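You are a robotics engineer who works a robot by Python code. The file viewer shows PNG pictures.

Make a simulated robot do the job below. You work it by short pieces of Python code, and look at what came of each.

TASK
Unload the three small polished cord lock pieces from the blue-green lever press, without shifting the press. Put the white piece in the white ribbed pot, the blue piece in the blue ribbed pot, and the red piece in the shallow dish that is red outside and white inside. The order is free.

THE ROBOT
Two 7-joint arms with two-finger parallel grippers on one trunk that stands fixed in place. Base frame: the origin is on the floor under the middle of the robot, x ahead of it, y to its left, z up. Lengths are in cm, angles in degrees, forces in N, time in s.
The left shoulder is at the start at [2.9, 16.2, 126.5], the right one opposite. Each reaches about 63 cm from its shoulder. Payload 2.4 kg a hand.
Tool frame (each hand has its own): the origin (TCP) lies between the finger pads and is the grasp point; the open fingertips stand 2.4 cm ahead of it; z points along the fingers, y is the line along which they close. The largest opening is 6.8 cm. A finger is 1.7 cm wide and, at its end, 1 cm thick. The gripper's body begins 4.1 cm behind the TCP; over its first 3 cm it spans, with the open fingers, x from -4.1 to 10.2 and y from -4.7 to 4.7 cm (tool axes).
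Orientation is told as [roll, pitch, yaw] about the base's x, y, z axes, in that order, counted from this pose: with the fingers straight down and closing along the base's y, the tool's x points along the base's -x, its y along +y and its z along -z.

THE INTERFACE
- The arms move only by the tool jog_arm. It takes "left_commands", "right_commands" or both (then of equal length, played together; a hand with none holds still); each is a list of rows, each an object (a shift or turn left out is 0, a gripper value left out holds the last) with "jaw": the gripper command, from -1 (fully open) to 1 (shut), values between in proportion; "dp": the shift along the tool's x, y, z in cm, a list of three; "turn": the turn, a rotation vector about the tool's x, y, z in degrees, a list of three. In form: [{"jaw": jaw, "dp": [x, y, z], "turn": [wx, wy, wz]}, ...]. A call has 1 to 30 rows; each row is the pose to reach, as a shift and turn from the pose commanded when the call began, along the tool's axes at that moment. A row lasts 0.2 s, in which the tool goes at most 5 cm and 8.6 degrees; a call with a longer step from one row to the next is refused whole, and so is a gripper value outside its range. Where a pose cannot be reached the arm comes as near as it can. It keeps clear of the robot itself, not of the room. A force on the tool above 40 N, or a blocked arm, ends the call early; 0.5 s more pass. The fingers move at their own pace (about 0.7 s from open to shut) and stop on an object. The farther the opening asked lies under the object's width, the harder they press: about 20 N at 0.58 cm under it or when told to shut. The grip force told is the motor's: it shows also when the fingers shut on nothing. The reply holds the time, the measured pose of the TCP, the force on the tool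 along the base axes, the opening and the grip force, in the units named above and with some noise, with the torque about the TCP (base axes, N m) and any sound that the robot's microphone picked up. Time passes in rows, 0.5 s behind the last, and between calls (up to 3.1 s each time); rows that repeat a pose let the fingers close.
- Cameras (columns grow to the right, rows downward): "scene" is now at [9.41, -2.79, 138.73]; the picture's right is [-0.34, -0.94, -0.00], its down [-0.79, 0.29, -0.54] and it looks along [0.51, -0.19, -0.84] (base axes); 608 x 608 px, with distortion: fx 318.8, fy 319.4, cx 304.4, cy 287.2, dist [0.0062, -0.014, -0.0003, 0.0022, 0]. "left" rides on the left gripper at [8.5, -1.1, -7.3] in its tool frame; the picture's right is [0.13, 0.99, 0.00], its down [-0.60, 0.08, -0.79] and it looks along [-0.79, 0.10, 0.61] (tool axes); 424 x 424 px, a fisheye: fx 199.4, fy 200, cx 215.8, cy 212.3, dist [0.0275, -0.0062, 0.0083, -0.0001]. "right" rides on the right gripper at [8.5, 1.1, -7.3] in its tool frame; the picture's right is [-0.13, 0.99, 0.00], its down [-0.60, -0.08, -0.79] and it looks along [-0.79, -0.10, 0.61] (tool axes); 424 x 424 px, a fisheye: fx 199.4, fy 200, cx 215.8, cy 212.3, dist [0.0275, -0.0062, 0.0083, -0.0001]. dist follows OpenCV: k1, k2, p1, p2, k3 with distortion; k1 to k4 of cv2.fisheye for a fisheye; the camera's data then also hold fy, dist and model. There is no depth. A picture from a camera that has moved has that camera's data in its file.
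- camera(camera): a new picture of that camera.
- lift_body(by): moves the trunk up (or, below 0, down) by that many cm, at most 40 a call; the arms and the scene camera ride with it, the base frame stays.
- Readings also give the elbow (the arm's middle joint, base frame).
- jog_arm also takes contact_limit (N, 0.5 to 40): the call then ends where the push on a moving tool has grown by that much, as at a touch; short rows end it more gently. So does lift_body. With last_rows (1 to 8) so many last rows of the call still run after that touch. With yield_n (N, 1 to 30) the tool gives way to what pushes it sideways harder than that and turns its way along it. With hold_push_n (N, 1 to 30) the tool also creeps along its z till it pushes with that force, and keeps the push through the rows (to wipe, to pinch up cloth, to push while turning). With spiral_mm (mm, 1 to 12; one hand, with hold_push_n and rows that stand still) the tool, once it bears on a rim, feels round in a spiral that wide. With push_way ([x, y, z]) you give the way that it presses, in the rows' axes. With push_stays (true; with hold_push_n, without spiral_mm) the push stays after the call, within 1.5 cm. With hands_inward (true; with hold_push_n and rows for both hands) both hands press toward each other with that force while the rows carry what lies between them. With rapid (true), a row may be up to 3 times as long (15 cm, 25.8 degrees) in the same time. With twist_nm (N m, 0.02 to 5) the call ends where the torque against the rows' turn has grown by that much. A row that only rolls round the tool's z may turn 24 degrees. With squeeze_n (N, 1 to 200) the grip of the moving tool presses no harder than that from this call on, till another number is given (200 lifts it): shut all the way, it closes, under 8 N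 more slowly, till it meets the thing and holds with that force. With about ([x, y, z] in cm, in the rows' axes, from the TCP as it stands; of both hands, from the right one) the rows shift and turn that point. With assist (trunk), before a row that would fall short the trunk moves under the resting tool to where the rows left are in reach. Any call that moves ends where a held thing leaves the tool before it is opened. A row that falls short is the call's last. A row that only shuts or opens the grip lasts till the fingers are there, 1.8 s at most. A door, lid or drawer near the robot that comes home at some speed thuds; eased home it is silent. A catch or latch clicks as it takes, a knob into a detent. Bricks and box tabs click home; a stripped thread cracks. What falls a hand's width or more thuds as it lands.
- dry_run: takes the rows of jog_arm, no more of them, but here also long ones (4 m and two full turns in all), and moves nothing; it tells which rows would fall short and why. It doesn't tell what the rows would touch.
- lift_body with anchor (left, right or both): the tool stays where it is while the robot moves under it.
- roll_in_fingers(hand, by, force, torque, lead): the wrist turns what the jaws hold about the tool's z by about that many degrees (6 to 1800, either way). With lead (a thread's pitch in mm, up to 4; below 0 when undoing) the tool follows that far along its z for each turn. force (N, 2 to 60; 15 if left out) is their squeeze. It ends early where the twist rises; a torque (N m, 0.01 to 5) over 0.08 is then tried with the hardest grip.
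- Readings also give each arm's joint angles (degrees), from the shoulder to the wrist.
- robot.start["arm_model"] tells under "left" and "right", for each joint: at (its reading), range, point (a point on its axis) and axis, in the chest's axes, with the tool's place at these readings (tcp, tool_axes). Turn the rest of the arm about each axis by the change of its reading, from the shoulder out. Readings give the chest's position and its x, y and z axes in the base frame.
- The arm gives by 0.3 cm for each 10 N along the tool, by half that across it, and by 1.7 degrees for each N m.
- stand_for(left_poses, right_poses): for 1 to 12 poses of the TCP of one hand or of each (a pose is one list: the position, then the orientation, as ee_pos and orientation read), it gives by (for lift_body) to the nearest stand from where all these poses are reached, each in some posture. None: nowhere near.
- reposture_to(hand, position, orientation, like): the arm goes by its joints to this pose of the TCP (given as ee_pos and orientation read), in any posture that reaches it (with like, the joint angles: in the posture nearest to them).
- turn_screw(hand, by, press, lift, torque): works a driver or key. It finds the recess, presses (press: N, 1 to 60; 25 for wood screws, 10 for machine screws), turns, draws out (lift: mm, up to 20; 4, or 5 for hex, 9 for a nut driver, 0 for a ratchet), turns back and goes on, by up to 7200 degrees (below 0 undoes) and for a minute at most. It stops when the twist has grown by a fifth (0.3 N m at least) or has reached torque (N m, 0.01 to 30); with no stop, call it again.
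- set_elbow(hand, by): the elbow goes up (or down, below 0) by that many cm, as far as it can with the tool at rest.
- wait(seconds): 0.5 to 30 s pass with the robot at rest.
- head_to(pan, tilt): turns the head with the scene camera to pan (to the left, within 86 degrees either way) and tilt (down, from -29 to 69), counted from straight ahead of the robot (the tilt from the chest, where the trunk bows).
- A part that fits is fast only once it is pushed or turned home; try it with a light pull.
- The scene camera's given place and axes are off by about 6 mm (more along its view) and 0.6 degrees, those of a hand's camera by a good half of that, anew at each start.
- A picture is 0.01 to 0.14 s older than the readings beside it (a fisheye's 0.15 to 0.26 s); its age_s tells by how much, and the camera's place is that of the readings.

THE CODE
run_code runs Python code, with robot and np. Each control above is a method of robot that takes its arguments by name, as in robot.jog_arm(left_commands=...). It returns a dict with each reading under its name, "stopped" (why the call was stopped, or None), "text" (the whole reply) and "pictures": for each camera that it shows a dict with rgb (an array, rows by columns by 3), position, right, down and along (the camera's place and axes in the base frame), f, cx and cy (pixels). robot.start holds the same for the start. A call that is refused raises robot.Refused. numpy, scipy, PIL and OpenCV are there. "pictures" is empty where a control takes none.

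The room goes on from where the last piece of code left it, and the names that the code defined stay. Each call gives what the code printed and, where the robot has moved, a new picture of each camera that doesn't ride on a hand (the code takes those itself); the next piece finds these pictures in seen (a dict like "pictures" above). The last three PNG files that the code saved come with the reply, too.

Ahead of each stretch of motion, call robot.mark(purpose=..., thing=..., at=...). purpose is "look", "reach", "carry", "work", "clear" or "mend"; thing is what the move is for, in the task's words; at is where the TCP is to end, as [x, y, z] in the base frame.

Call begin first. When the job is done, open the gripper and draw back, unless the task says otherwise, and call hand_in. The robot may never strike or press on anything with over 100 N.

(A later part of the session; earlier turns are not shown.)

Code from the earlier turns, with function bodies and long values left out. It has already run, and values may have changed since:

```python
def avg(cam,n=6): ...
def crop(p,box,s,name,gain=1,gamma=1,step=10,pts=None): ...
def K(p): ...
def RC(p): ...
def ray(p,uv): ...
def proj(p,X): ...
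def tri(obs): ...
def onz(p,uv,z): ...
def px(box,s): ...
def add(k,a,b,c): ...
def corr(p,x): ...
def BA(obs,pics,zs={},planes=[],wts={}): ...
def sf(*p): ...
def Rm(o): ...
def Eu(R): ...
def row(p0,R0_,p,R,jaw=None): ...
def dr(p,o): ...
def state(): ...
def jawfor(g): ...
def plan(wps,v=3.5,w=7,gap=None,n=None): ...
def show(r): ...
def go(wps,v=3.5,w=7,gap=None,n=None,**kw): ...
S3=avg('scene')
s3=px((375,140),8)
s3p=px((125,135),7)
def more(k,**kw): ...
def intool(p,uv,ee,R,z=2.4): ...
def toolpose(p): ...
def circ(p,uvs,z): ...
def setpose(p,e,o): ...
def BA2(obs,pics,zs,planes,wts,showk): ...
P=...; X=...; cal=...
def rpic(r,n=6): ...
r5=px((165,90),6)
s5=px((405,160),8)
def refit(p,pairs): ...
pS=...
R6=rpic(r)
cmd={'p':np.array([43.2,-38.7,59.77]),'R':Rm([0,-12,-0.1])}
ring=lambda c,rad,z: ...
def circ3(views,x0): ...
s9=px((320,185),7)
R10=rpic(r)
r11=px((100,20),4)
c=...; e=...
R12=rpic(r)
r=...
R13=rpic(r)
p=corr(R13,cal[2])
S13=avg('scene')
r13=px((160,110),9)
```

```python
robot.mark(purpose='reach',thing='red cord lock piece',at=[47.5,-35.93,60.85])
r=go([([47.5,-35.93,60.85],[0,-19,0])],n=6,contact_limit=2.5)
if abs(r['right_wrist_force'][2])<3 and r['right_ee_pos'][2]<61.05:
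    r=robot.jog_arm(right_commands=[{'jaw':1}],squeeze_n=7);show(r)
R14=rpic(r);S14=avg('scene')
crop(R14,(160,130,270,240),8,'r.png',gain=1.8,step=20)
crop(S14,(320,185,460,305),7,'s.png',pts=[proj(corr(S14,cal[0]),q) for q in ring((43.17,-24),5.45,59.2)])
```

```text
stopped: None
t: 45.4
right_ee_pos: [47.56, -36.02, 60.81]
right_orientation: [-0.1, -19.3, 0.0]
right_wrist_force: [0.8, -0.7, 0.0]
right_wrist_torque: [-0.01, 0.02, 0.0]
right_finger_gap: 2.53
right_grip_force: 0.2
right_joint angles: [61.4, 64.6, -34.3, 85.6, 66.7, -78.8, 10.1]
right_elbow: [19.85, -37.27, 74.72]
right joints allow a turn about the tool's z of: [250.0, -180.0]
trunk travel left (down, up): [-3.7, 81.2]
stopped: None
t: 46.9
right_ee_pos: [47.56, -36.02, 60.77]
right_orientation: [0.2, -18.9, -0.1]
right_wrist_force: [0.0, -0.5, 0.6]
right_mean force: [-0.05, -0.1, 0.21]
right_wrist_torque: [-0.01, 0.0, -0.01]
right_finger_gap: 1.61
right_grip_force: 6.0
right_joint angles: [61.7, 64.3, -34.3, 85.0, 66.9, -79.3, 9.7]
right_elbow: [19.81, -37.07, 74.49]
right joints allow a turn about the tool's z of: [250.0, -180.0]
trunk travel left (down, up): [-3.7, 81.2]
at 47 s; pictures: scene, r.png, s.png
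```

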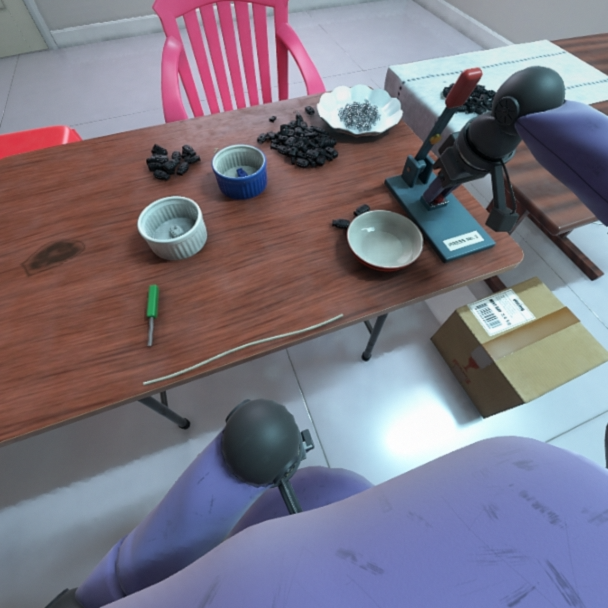

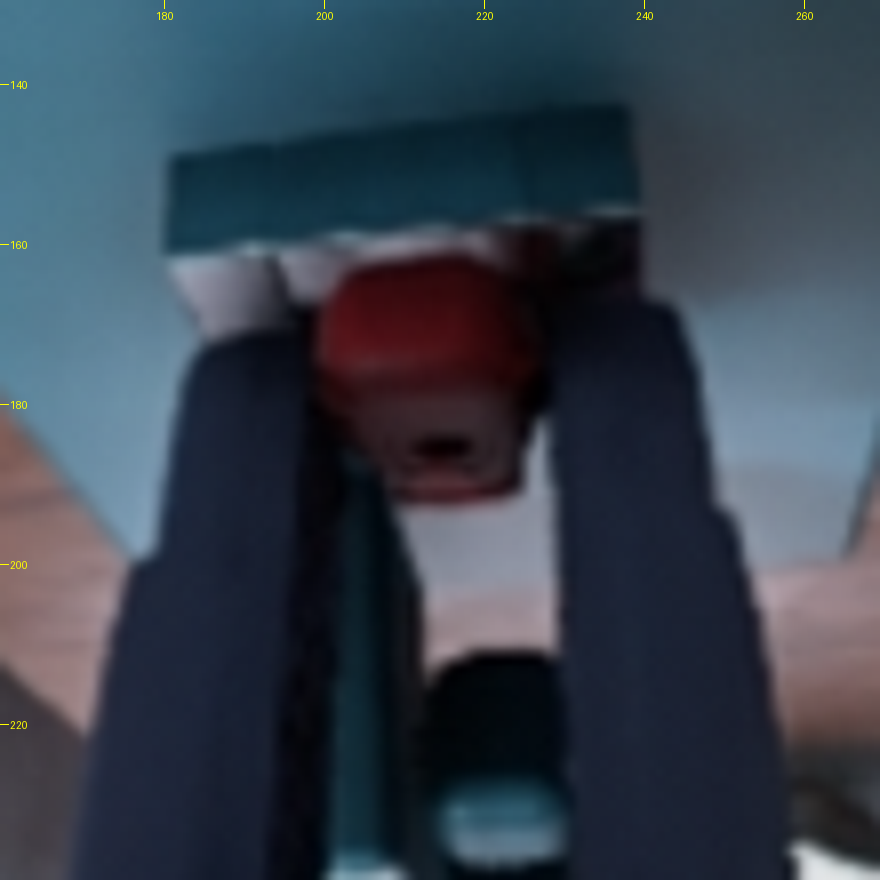

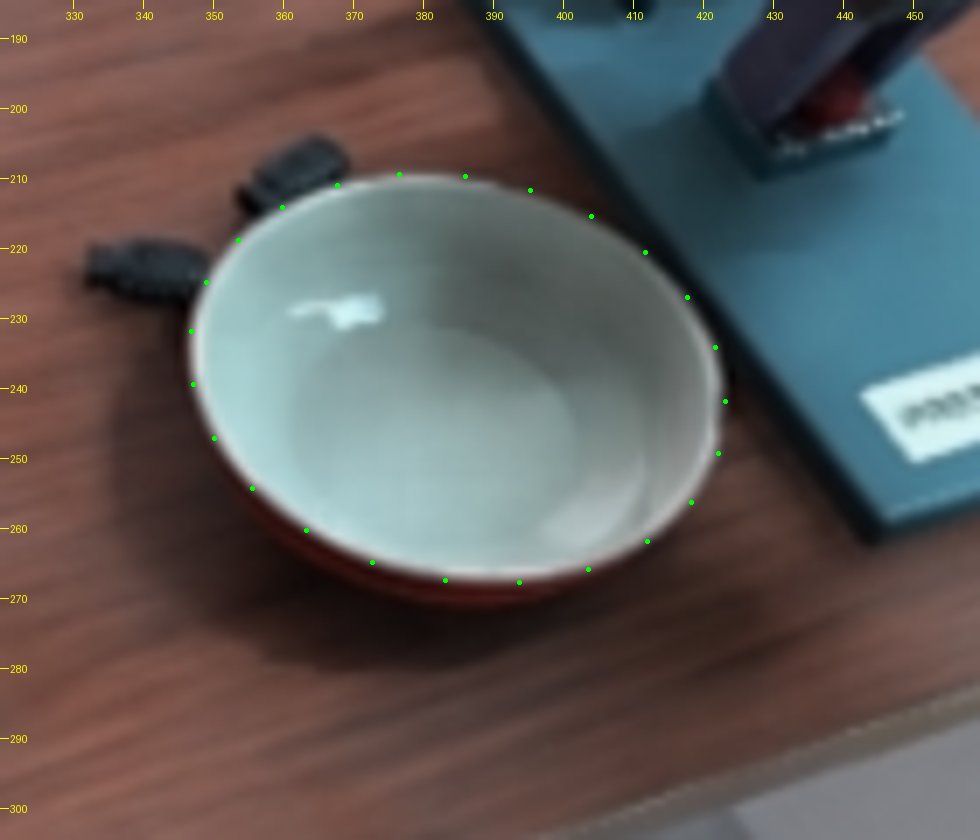

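```python
robot.mark(purpose='carry',thing='red cord lock piece',at=[42.8,-24.1,62.2])
r=go([([47.1,-35.9,62.8],[0,-19,0]),([45.0,-32.8,64.1],[0,-19,0]),([43.0,-25.8,63.6],[0,-18,0]),([42.8,-24.1,62.2],[0,-18,0])],v=2.2)
R15=rpic(r);p=corr(R15,cal[2])
crop(R15,(100,40,340,260),4,'r.png',gain=1.8,step=20,pts=[proj(p,q) for q in ring((43.3,-24.1),5.5,59.0)+ring((43.3,-24.1),3.05,56.8)])
print([circ(corr(S14,cal[0]),[s9(*q) for q in [(287,425),(330,350),(420,325),(520,355),(577,440)]],z) for z in (56.5,56.8,57.1)])
```

```text
stopped: None
t: 49.5
right_ee_pos: [42.94, -24.18, 62.06]
right_orientation: [0.2, -18.0, -0.3]
right_wrist_force: [-0.4, -0.2, 0.0]
right_wrist_torque: [-0.02, -0.03, 0.03]
right_finger_gap: 1.61
right_grip_force: 6.3
right_joint angles: [58.5, 62.5, -36.5, 117.4, 61.1, -90.3, 40.9]
right_elbow: [19.63, -36.89, 73.23]
right joints allow a turn about the tool's z of: [150.0, -220.0]
trunk travel left (down, up): [-3.7, 81.2]
[(array([ 43.48, -24.27,   3.13]), 0.03), (array([ 43.29, -24.1 ,   3.1 ]), 0.03), (array([ 43.09, -23.93,   3.08]), 0.04)]
at 50 s; pictures: scene, r.png
```

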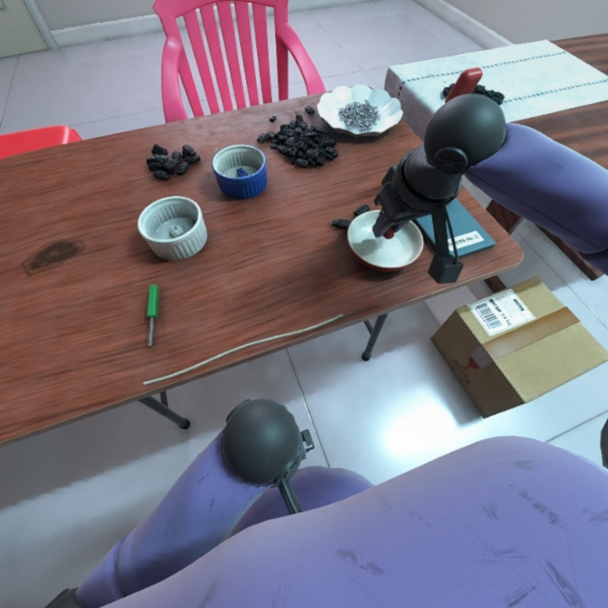

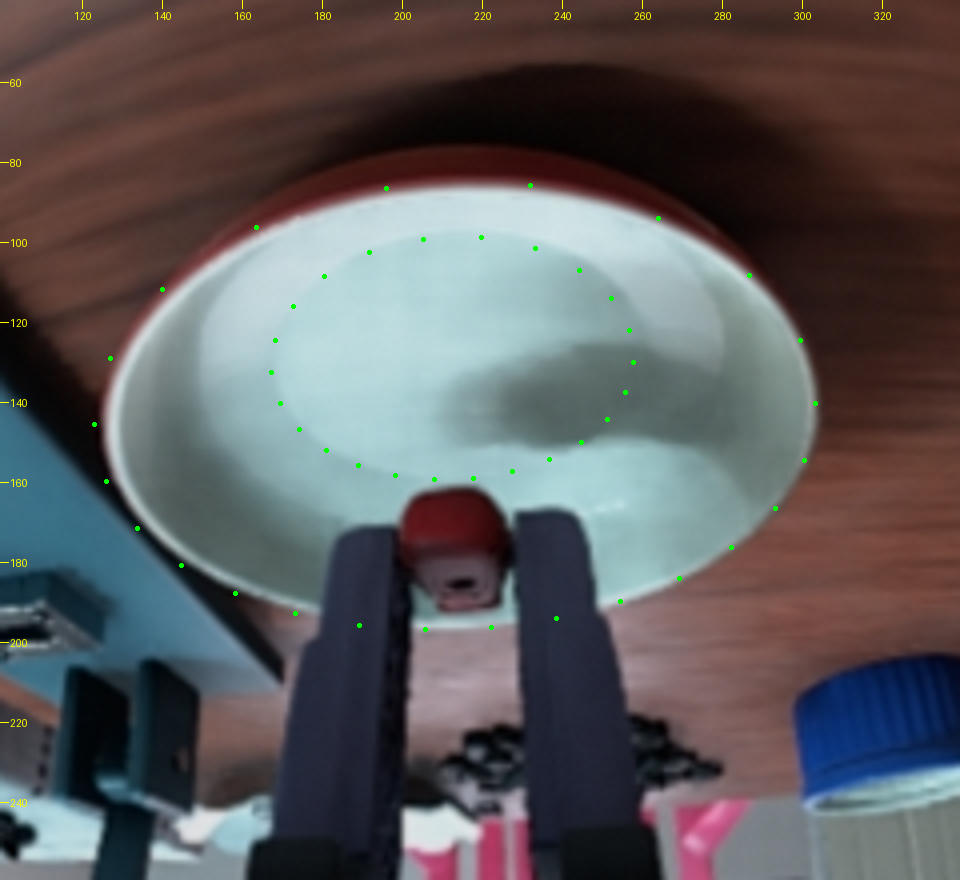

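```python
robot.mark(purpose='carry',thing='red cord lock piece',at=[42.7,-24.05,59.6])
r=go([([42.7,-24.05,59.6],[0,-18,0])],n=7,contact_limit=3)
assert r['right_ee_pos'][2]<60.2
robot.mark(purpose='clear',thing='red cord lock piece',at=[33,-30,70])
r=robot.jog_arm(right_commands=[{'jaw':jawfor(2.8)}]);show(r)
wps=[([42.0,-24.2,63.8],[0,-17,0]),([33,-30,70],[0,-8,0])]
rows=plan(wps,v=3)
for rw in rows:
    z=(cmd['p']+cmd['R']@np.array(rw['dp']))[2]
    rw['jaw']=-1.0 if z>63.5 else jawfor(2.8)
t=robot.dry_run(right_commands=rows)['text'];print(t)
if 'fall short' not in t:
    r=robot.jog_arm(right_commands=rows);show(r)
S16=avg('scene')
crop(S16,(120,55,520,305),3,'s.png',step=20)
crop(S3,(120,55,520,305),3,'s2.png',step=20)
crop(S16,(330,140,505,285),6,'s3.png',pts=[proj(corr(S16,cal[0]),X[k]) for k in ('lab1','lab2','lab3','lab4','farL','nearL','nearR')])
```

```text
stopped: None
t: 51.3
right_ee_pos: [42.72, -24.11, 59.61]
right_orientation: [0.3, -18.1, -0.2]
right_wrist_force: [0.4, -0.4, 0.6]
right_wrist_torque: [0.03, -0.02, 0.0]
right_finger_gap: 1.61
right_grip_force: 5.8
right_joint angles: [54.6, 62.3, -37.9, 116.6, 57.7, -86.0, 41.0]
right_elbow: [19.34, -36.82, 72.57]
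right joints allow a turn about the tool's z of: [160.0, -220.0]
trunk travel left (down, up): [-3.7, 81.2]
stopped: None
t: 51.8
right_ee_pos: [42.71, -23.96, 59.5]
right_orientation: [0.4, -18.0, -0.3]
right_wrist_force: [0.7, -0.8, 0.6]
right_mean force: [0.03, 0.36, 0.11]
right_wrist_torque: [0.0, 0.0, 0.0]
right_finger_gap: 2.81
right_grip_force: 0.0
right_joint angles: [54.7, 62.1, -37.9, 116.5, 57.7, -86.1, 41.0]
right_elbow: [19.04, -36.56, 72.88]
right joints allow a turn about the tool's z of: [160.0, -220.0]
trunk travel left (down, up): [-3.7, 81.2]
every row is in reach
stopped: None
t: 54.1
right_ee_pos: [33.07, -29.79, 70.15]
right_orientation: [0.1, -8.3, -0.1]
right_wrist_force: [0.0, 0.5, 0.1]
right_wrist_torque: [-0.01, 0.04, -0.02]
right_finger_gap: 6.79
right_grip_force: 0.1
right_joint angles: [58.6, 98.8, -29.6, 129.1, 96.4, -85.7, 34.6]
right_elbow: [10.73, -40.13, 85.22]
right joints allow a turn about the tool's z of: [140.0, -200.0]
trunk travel left (down, up): [-3.7, 81.2]
at 54 s; pictures: scene, s.png, s2.png, s3.png
```

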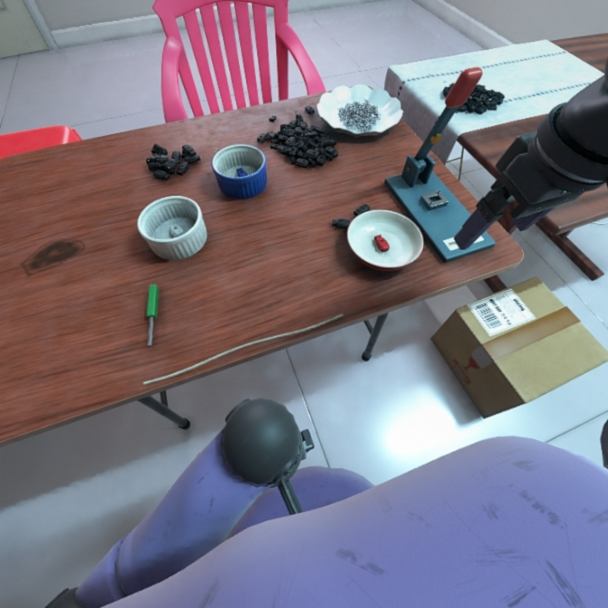

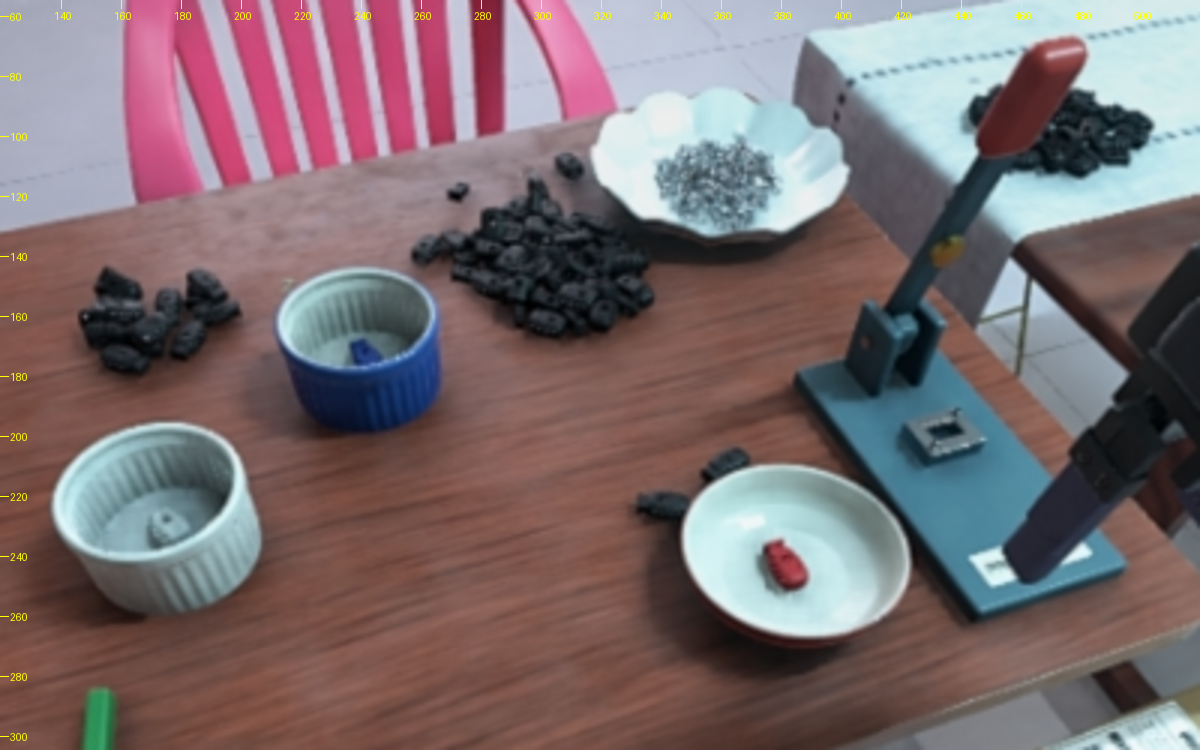

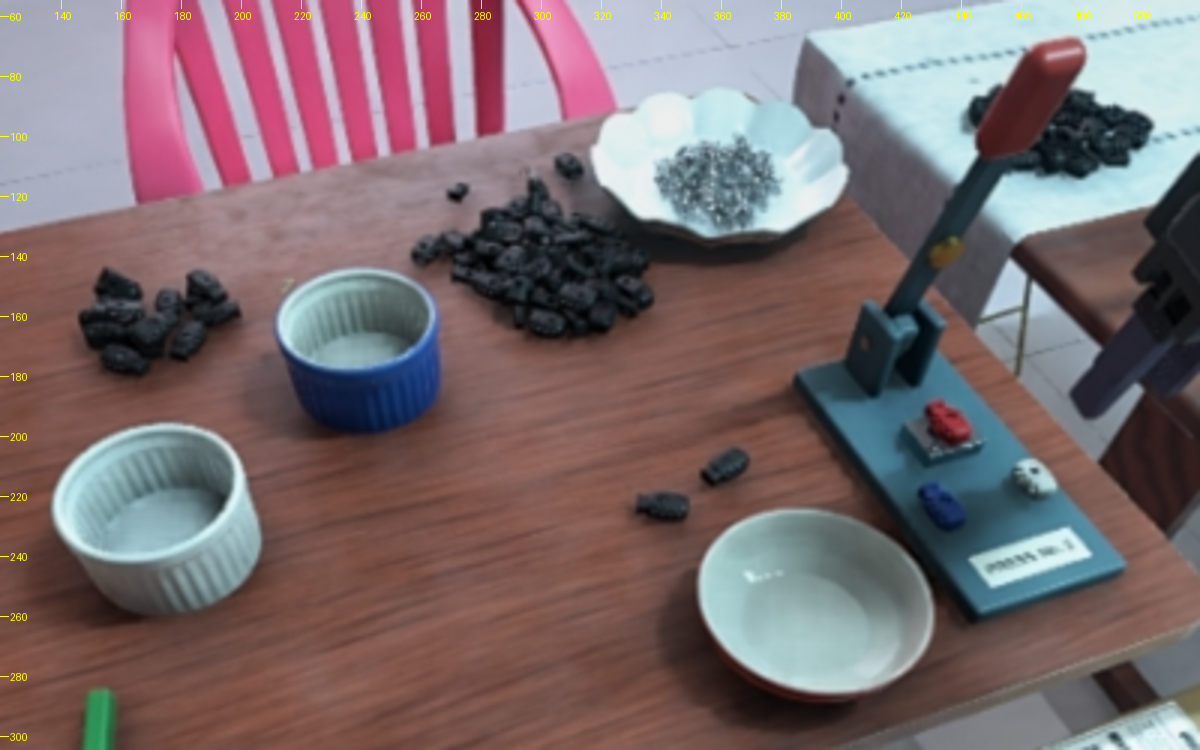

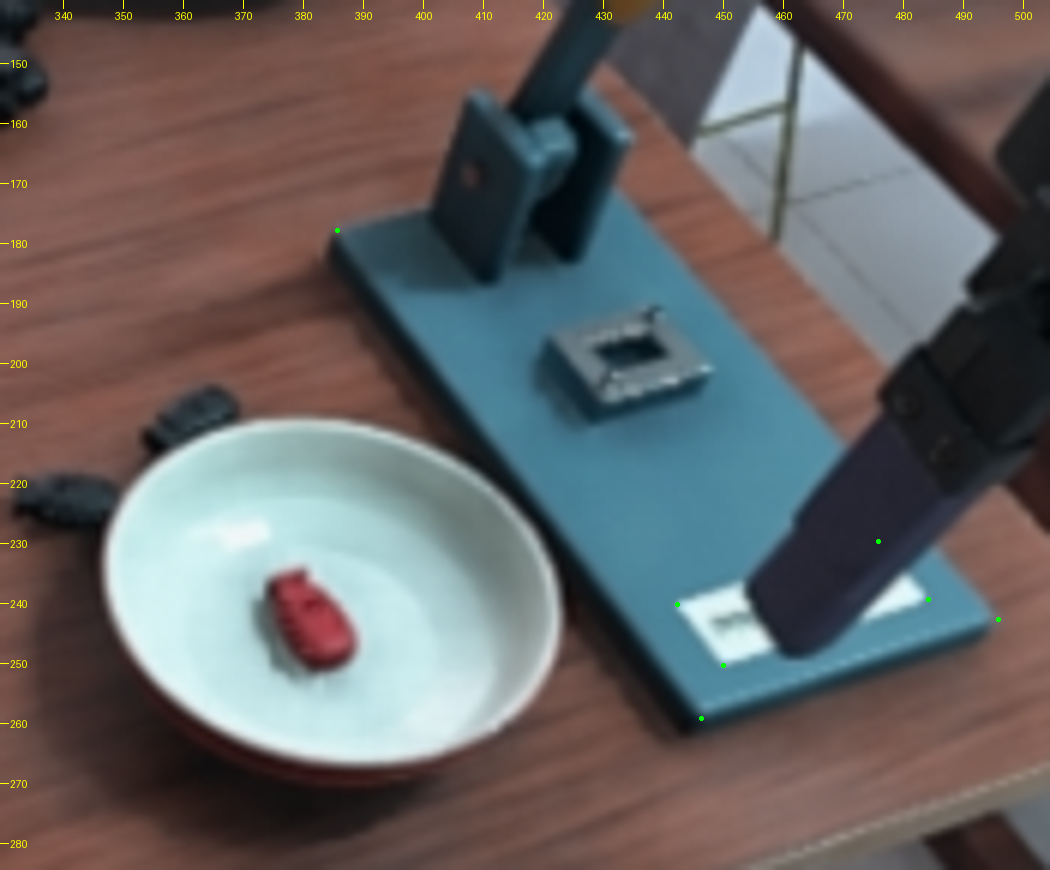

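Request:
hand_in()

```text
Handed in.
```

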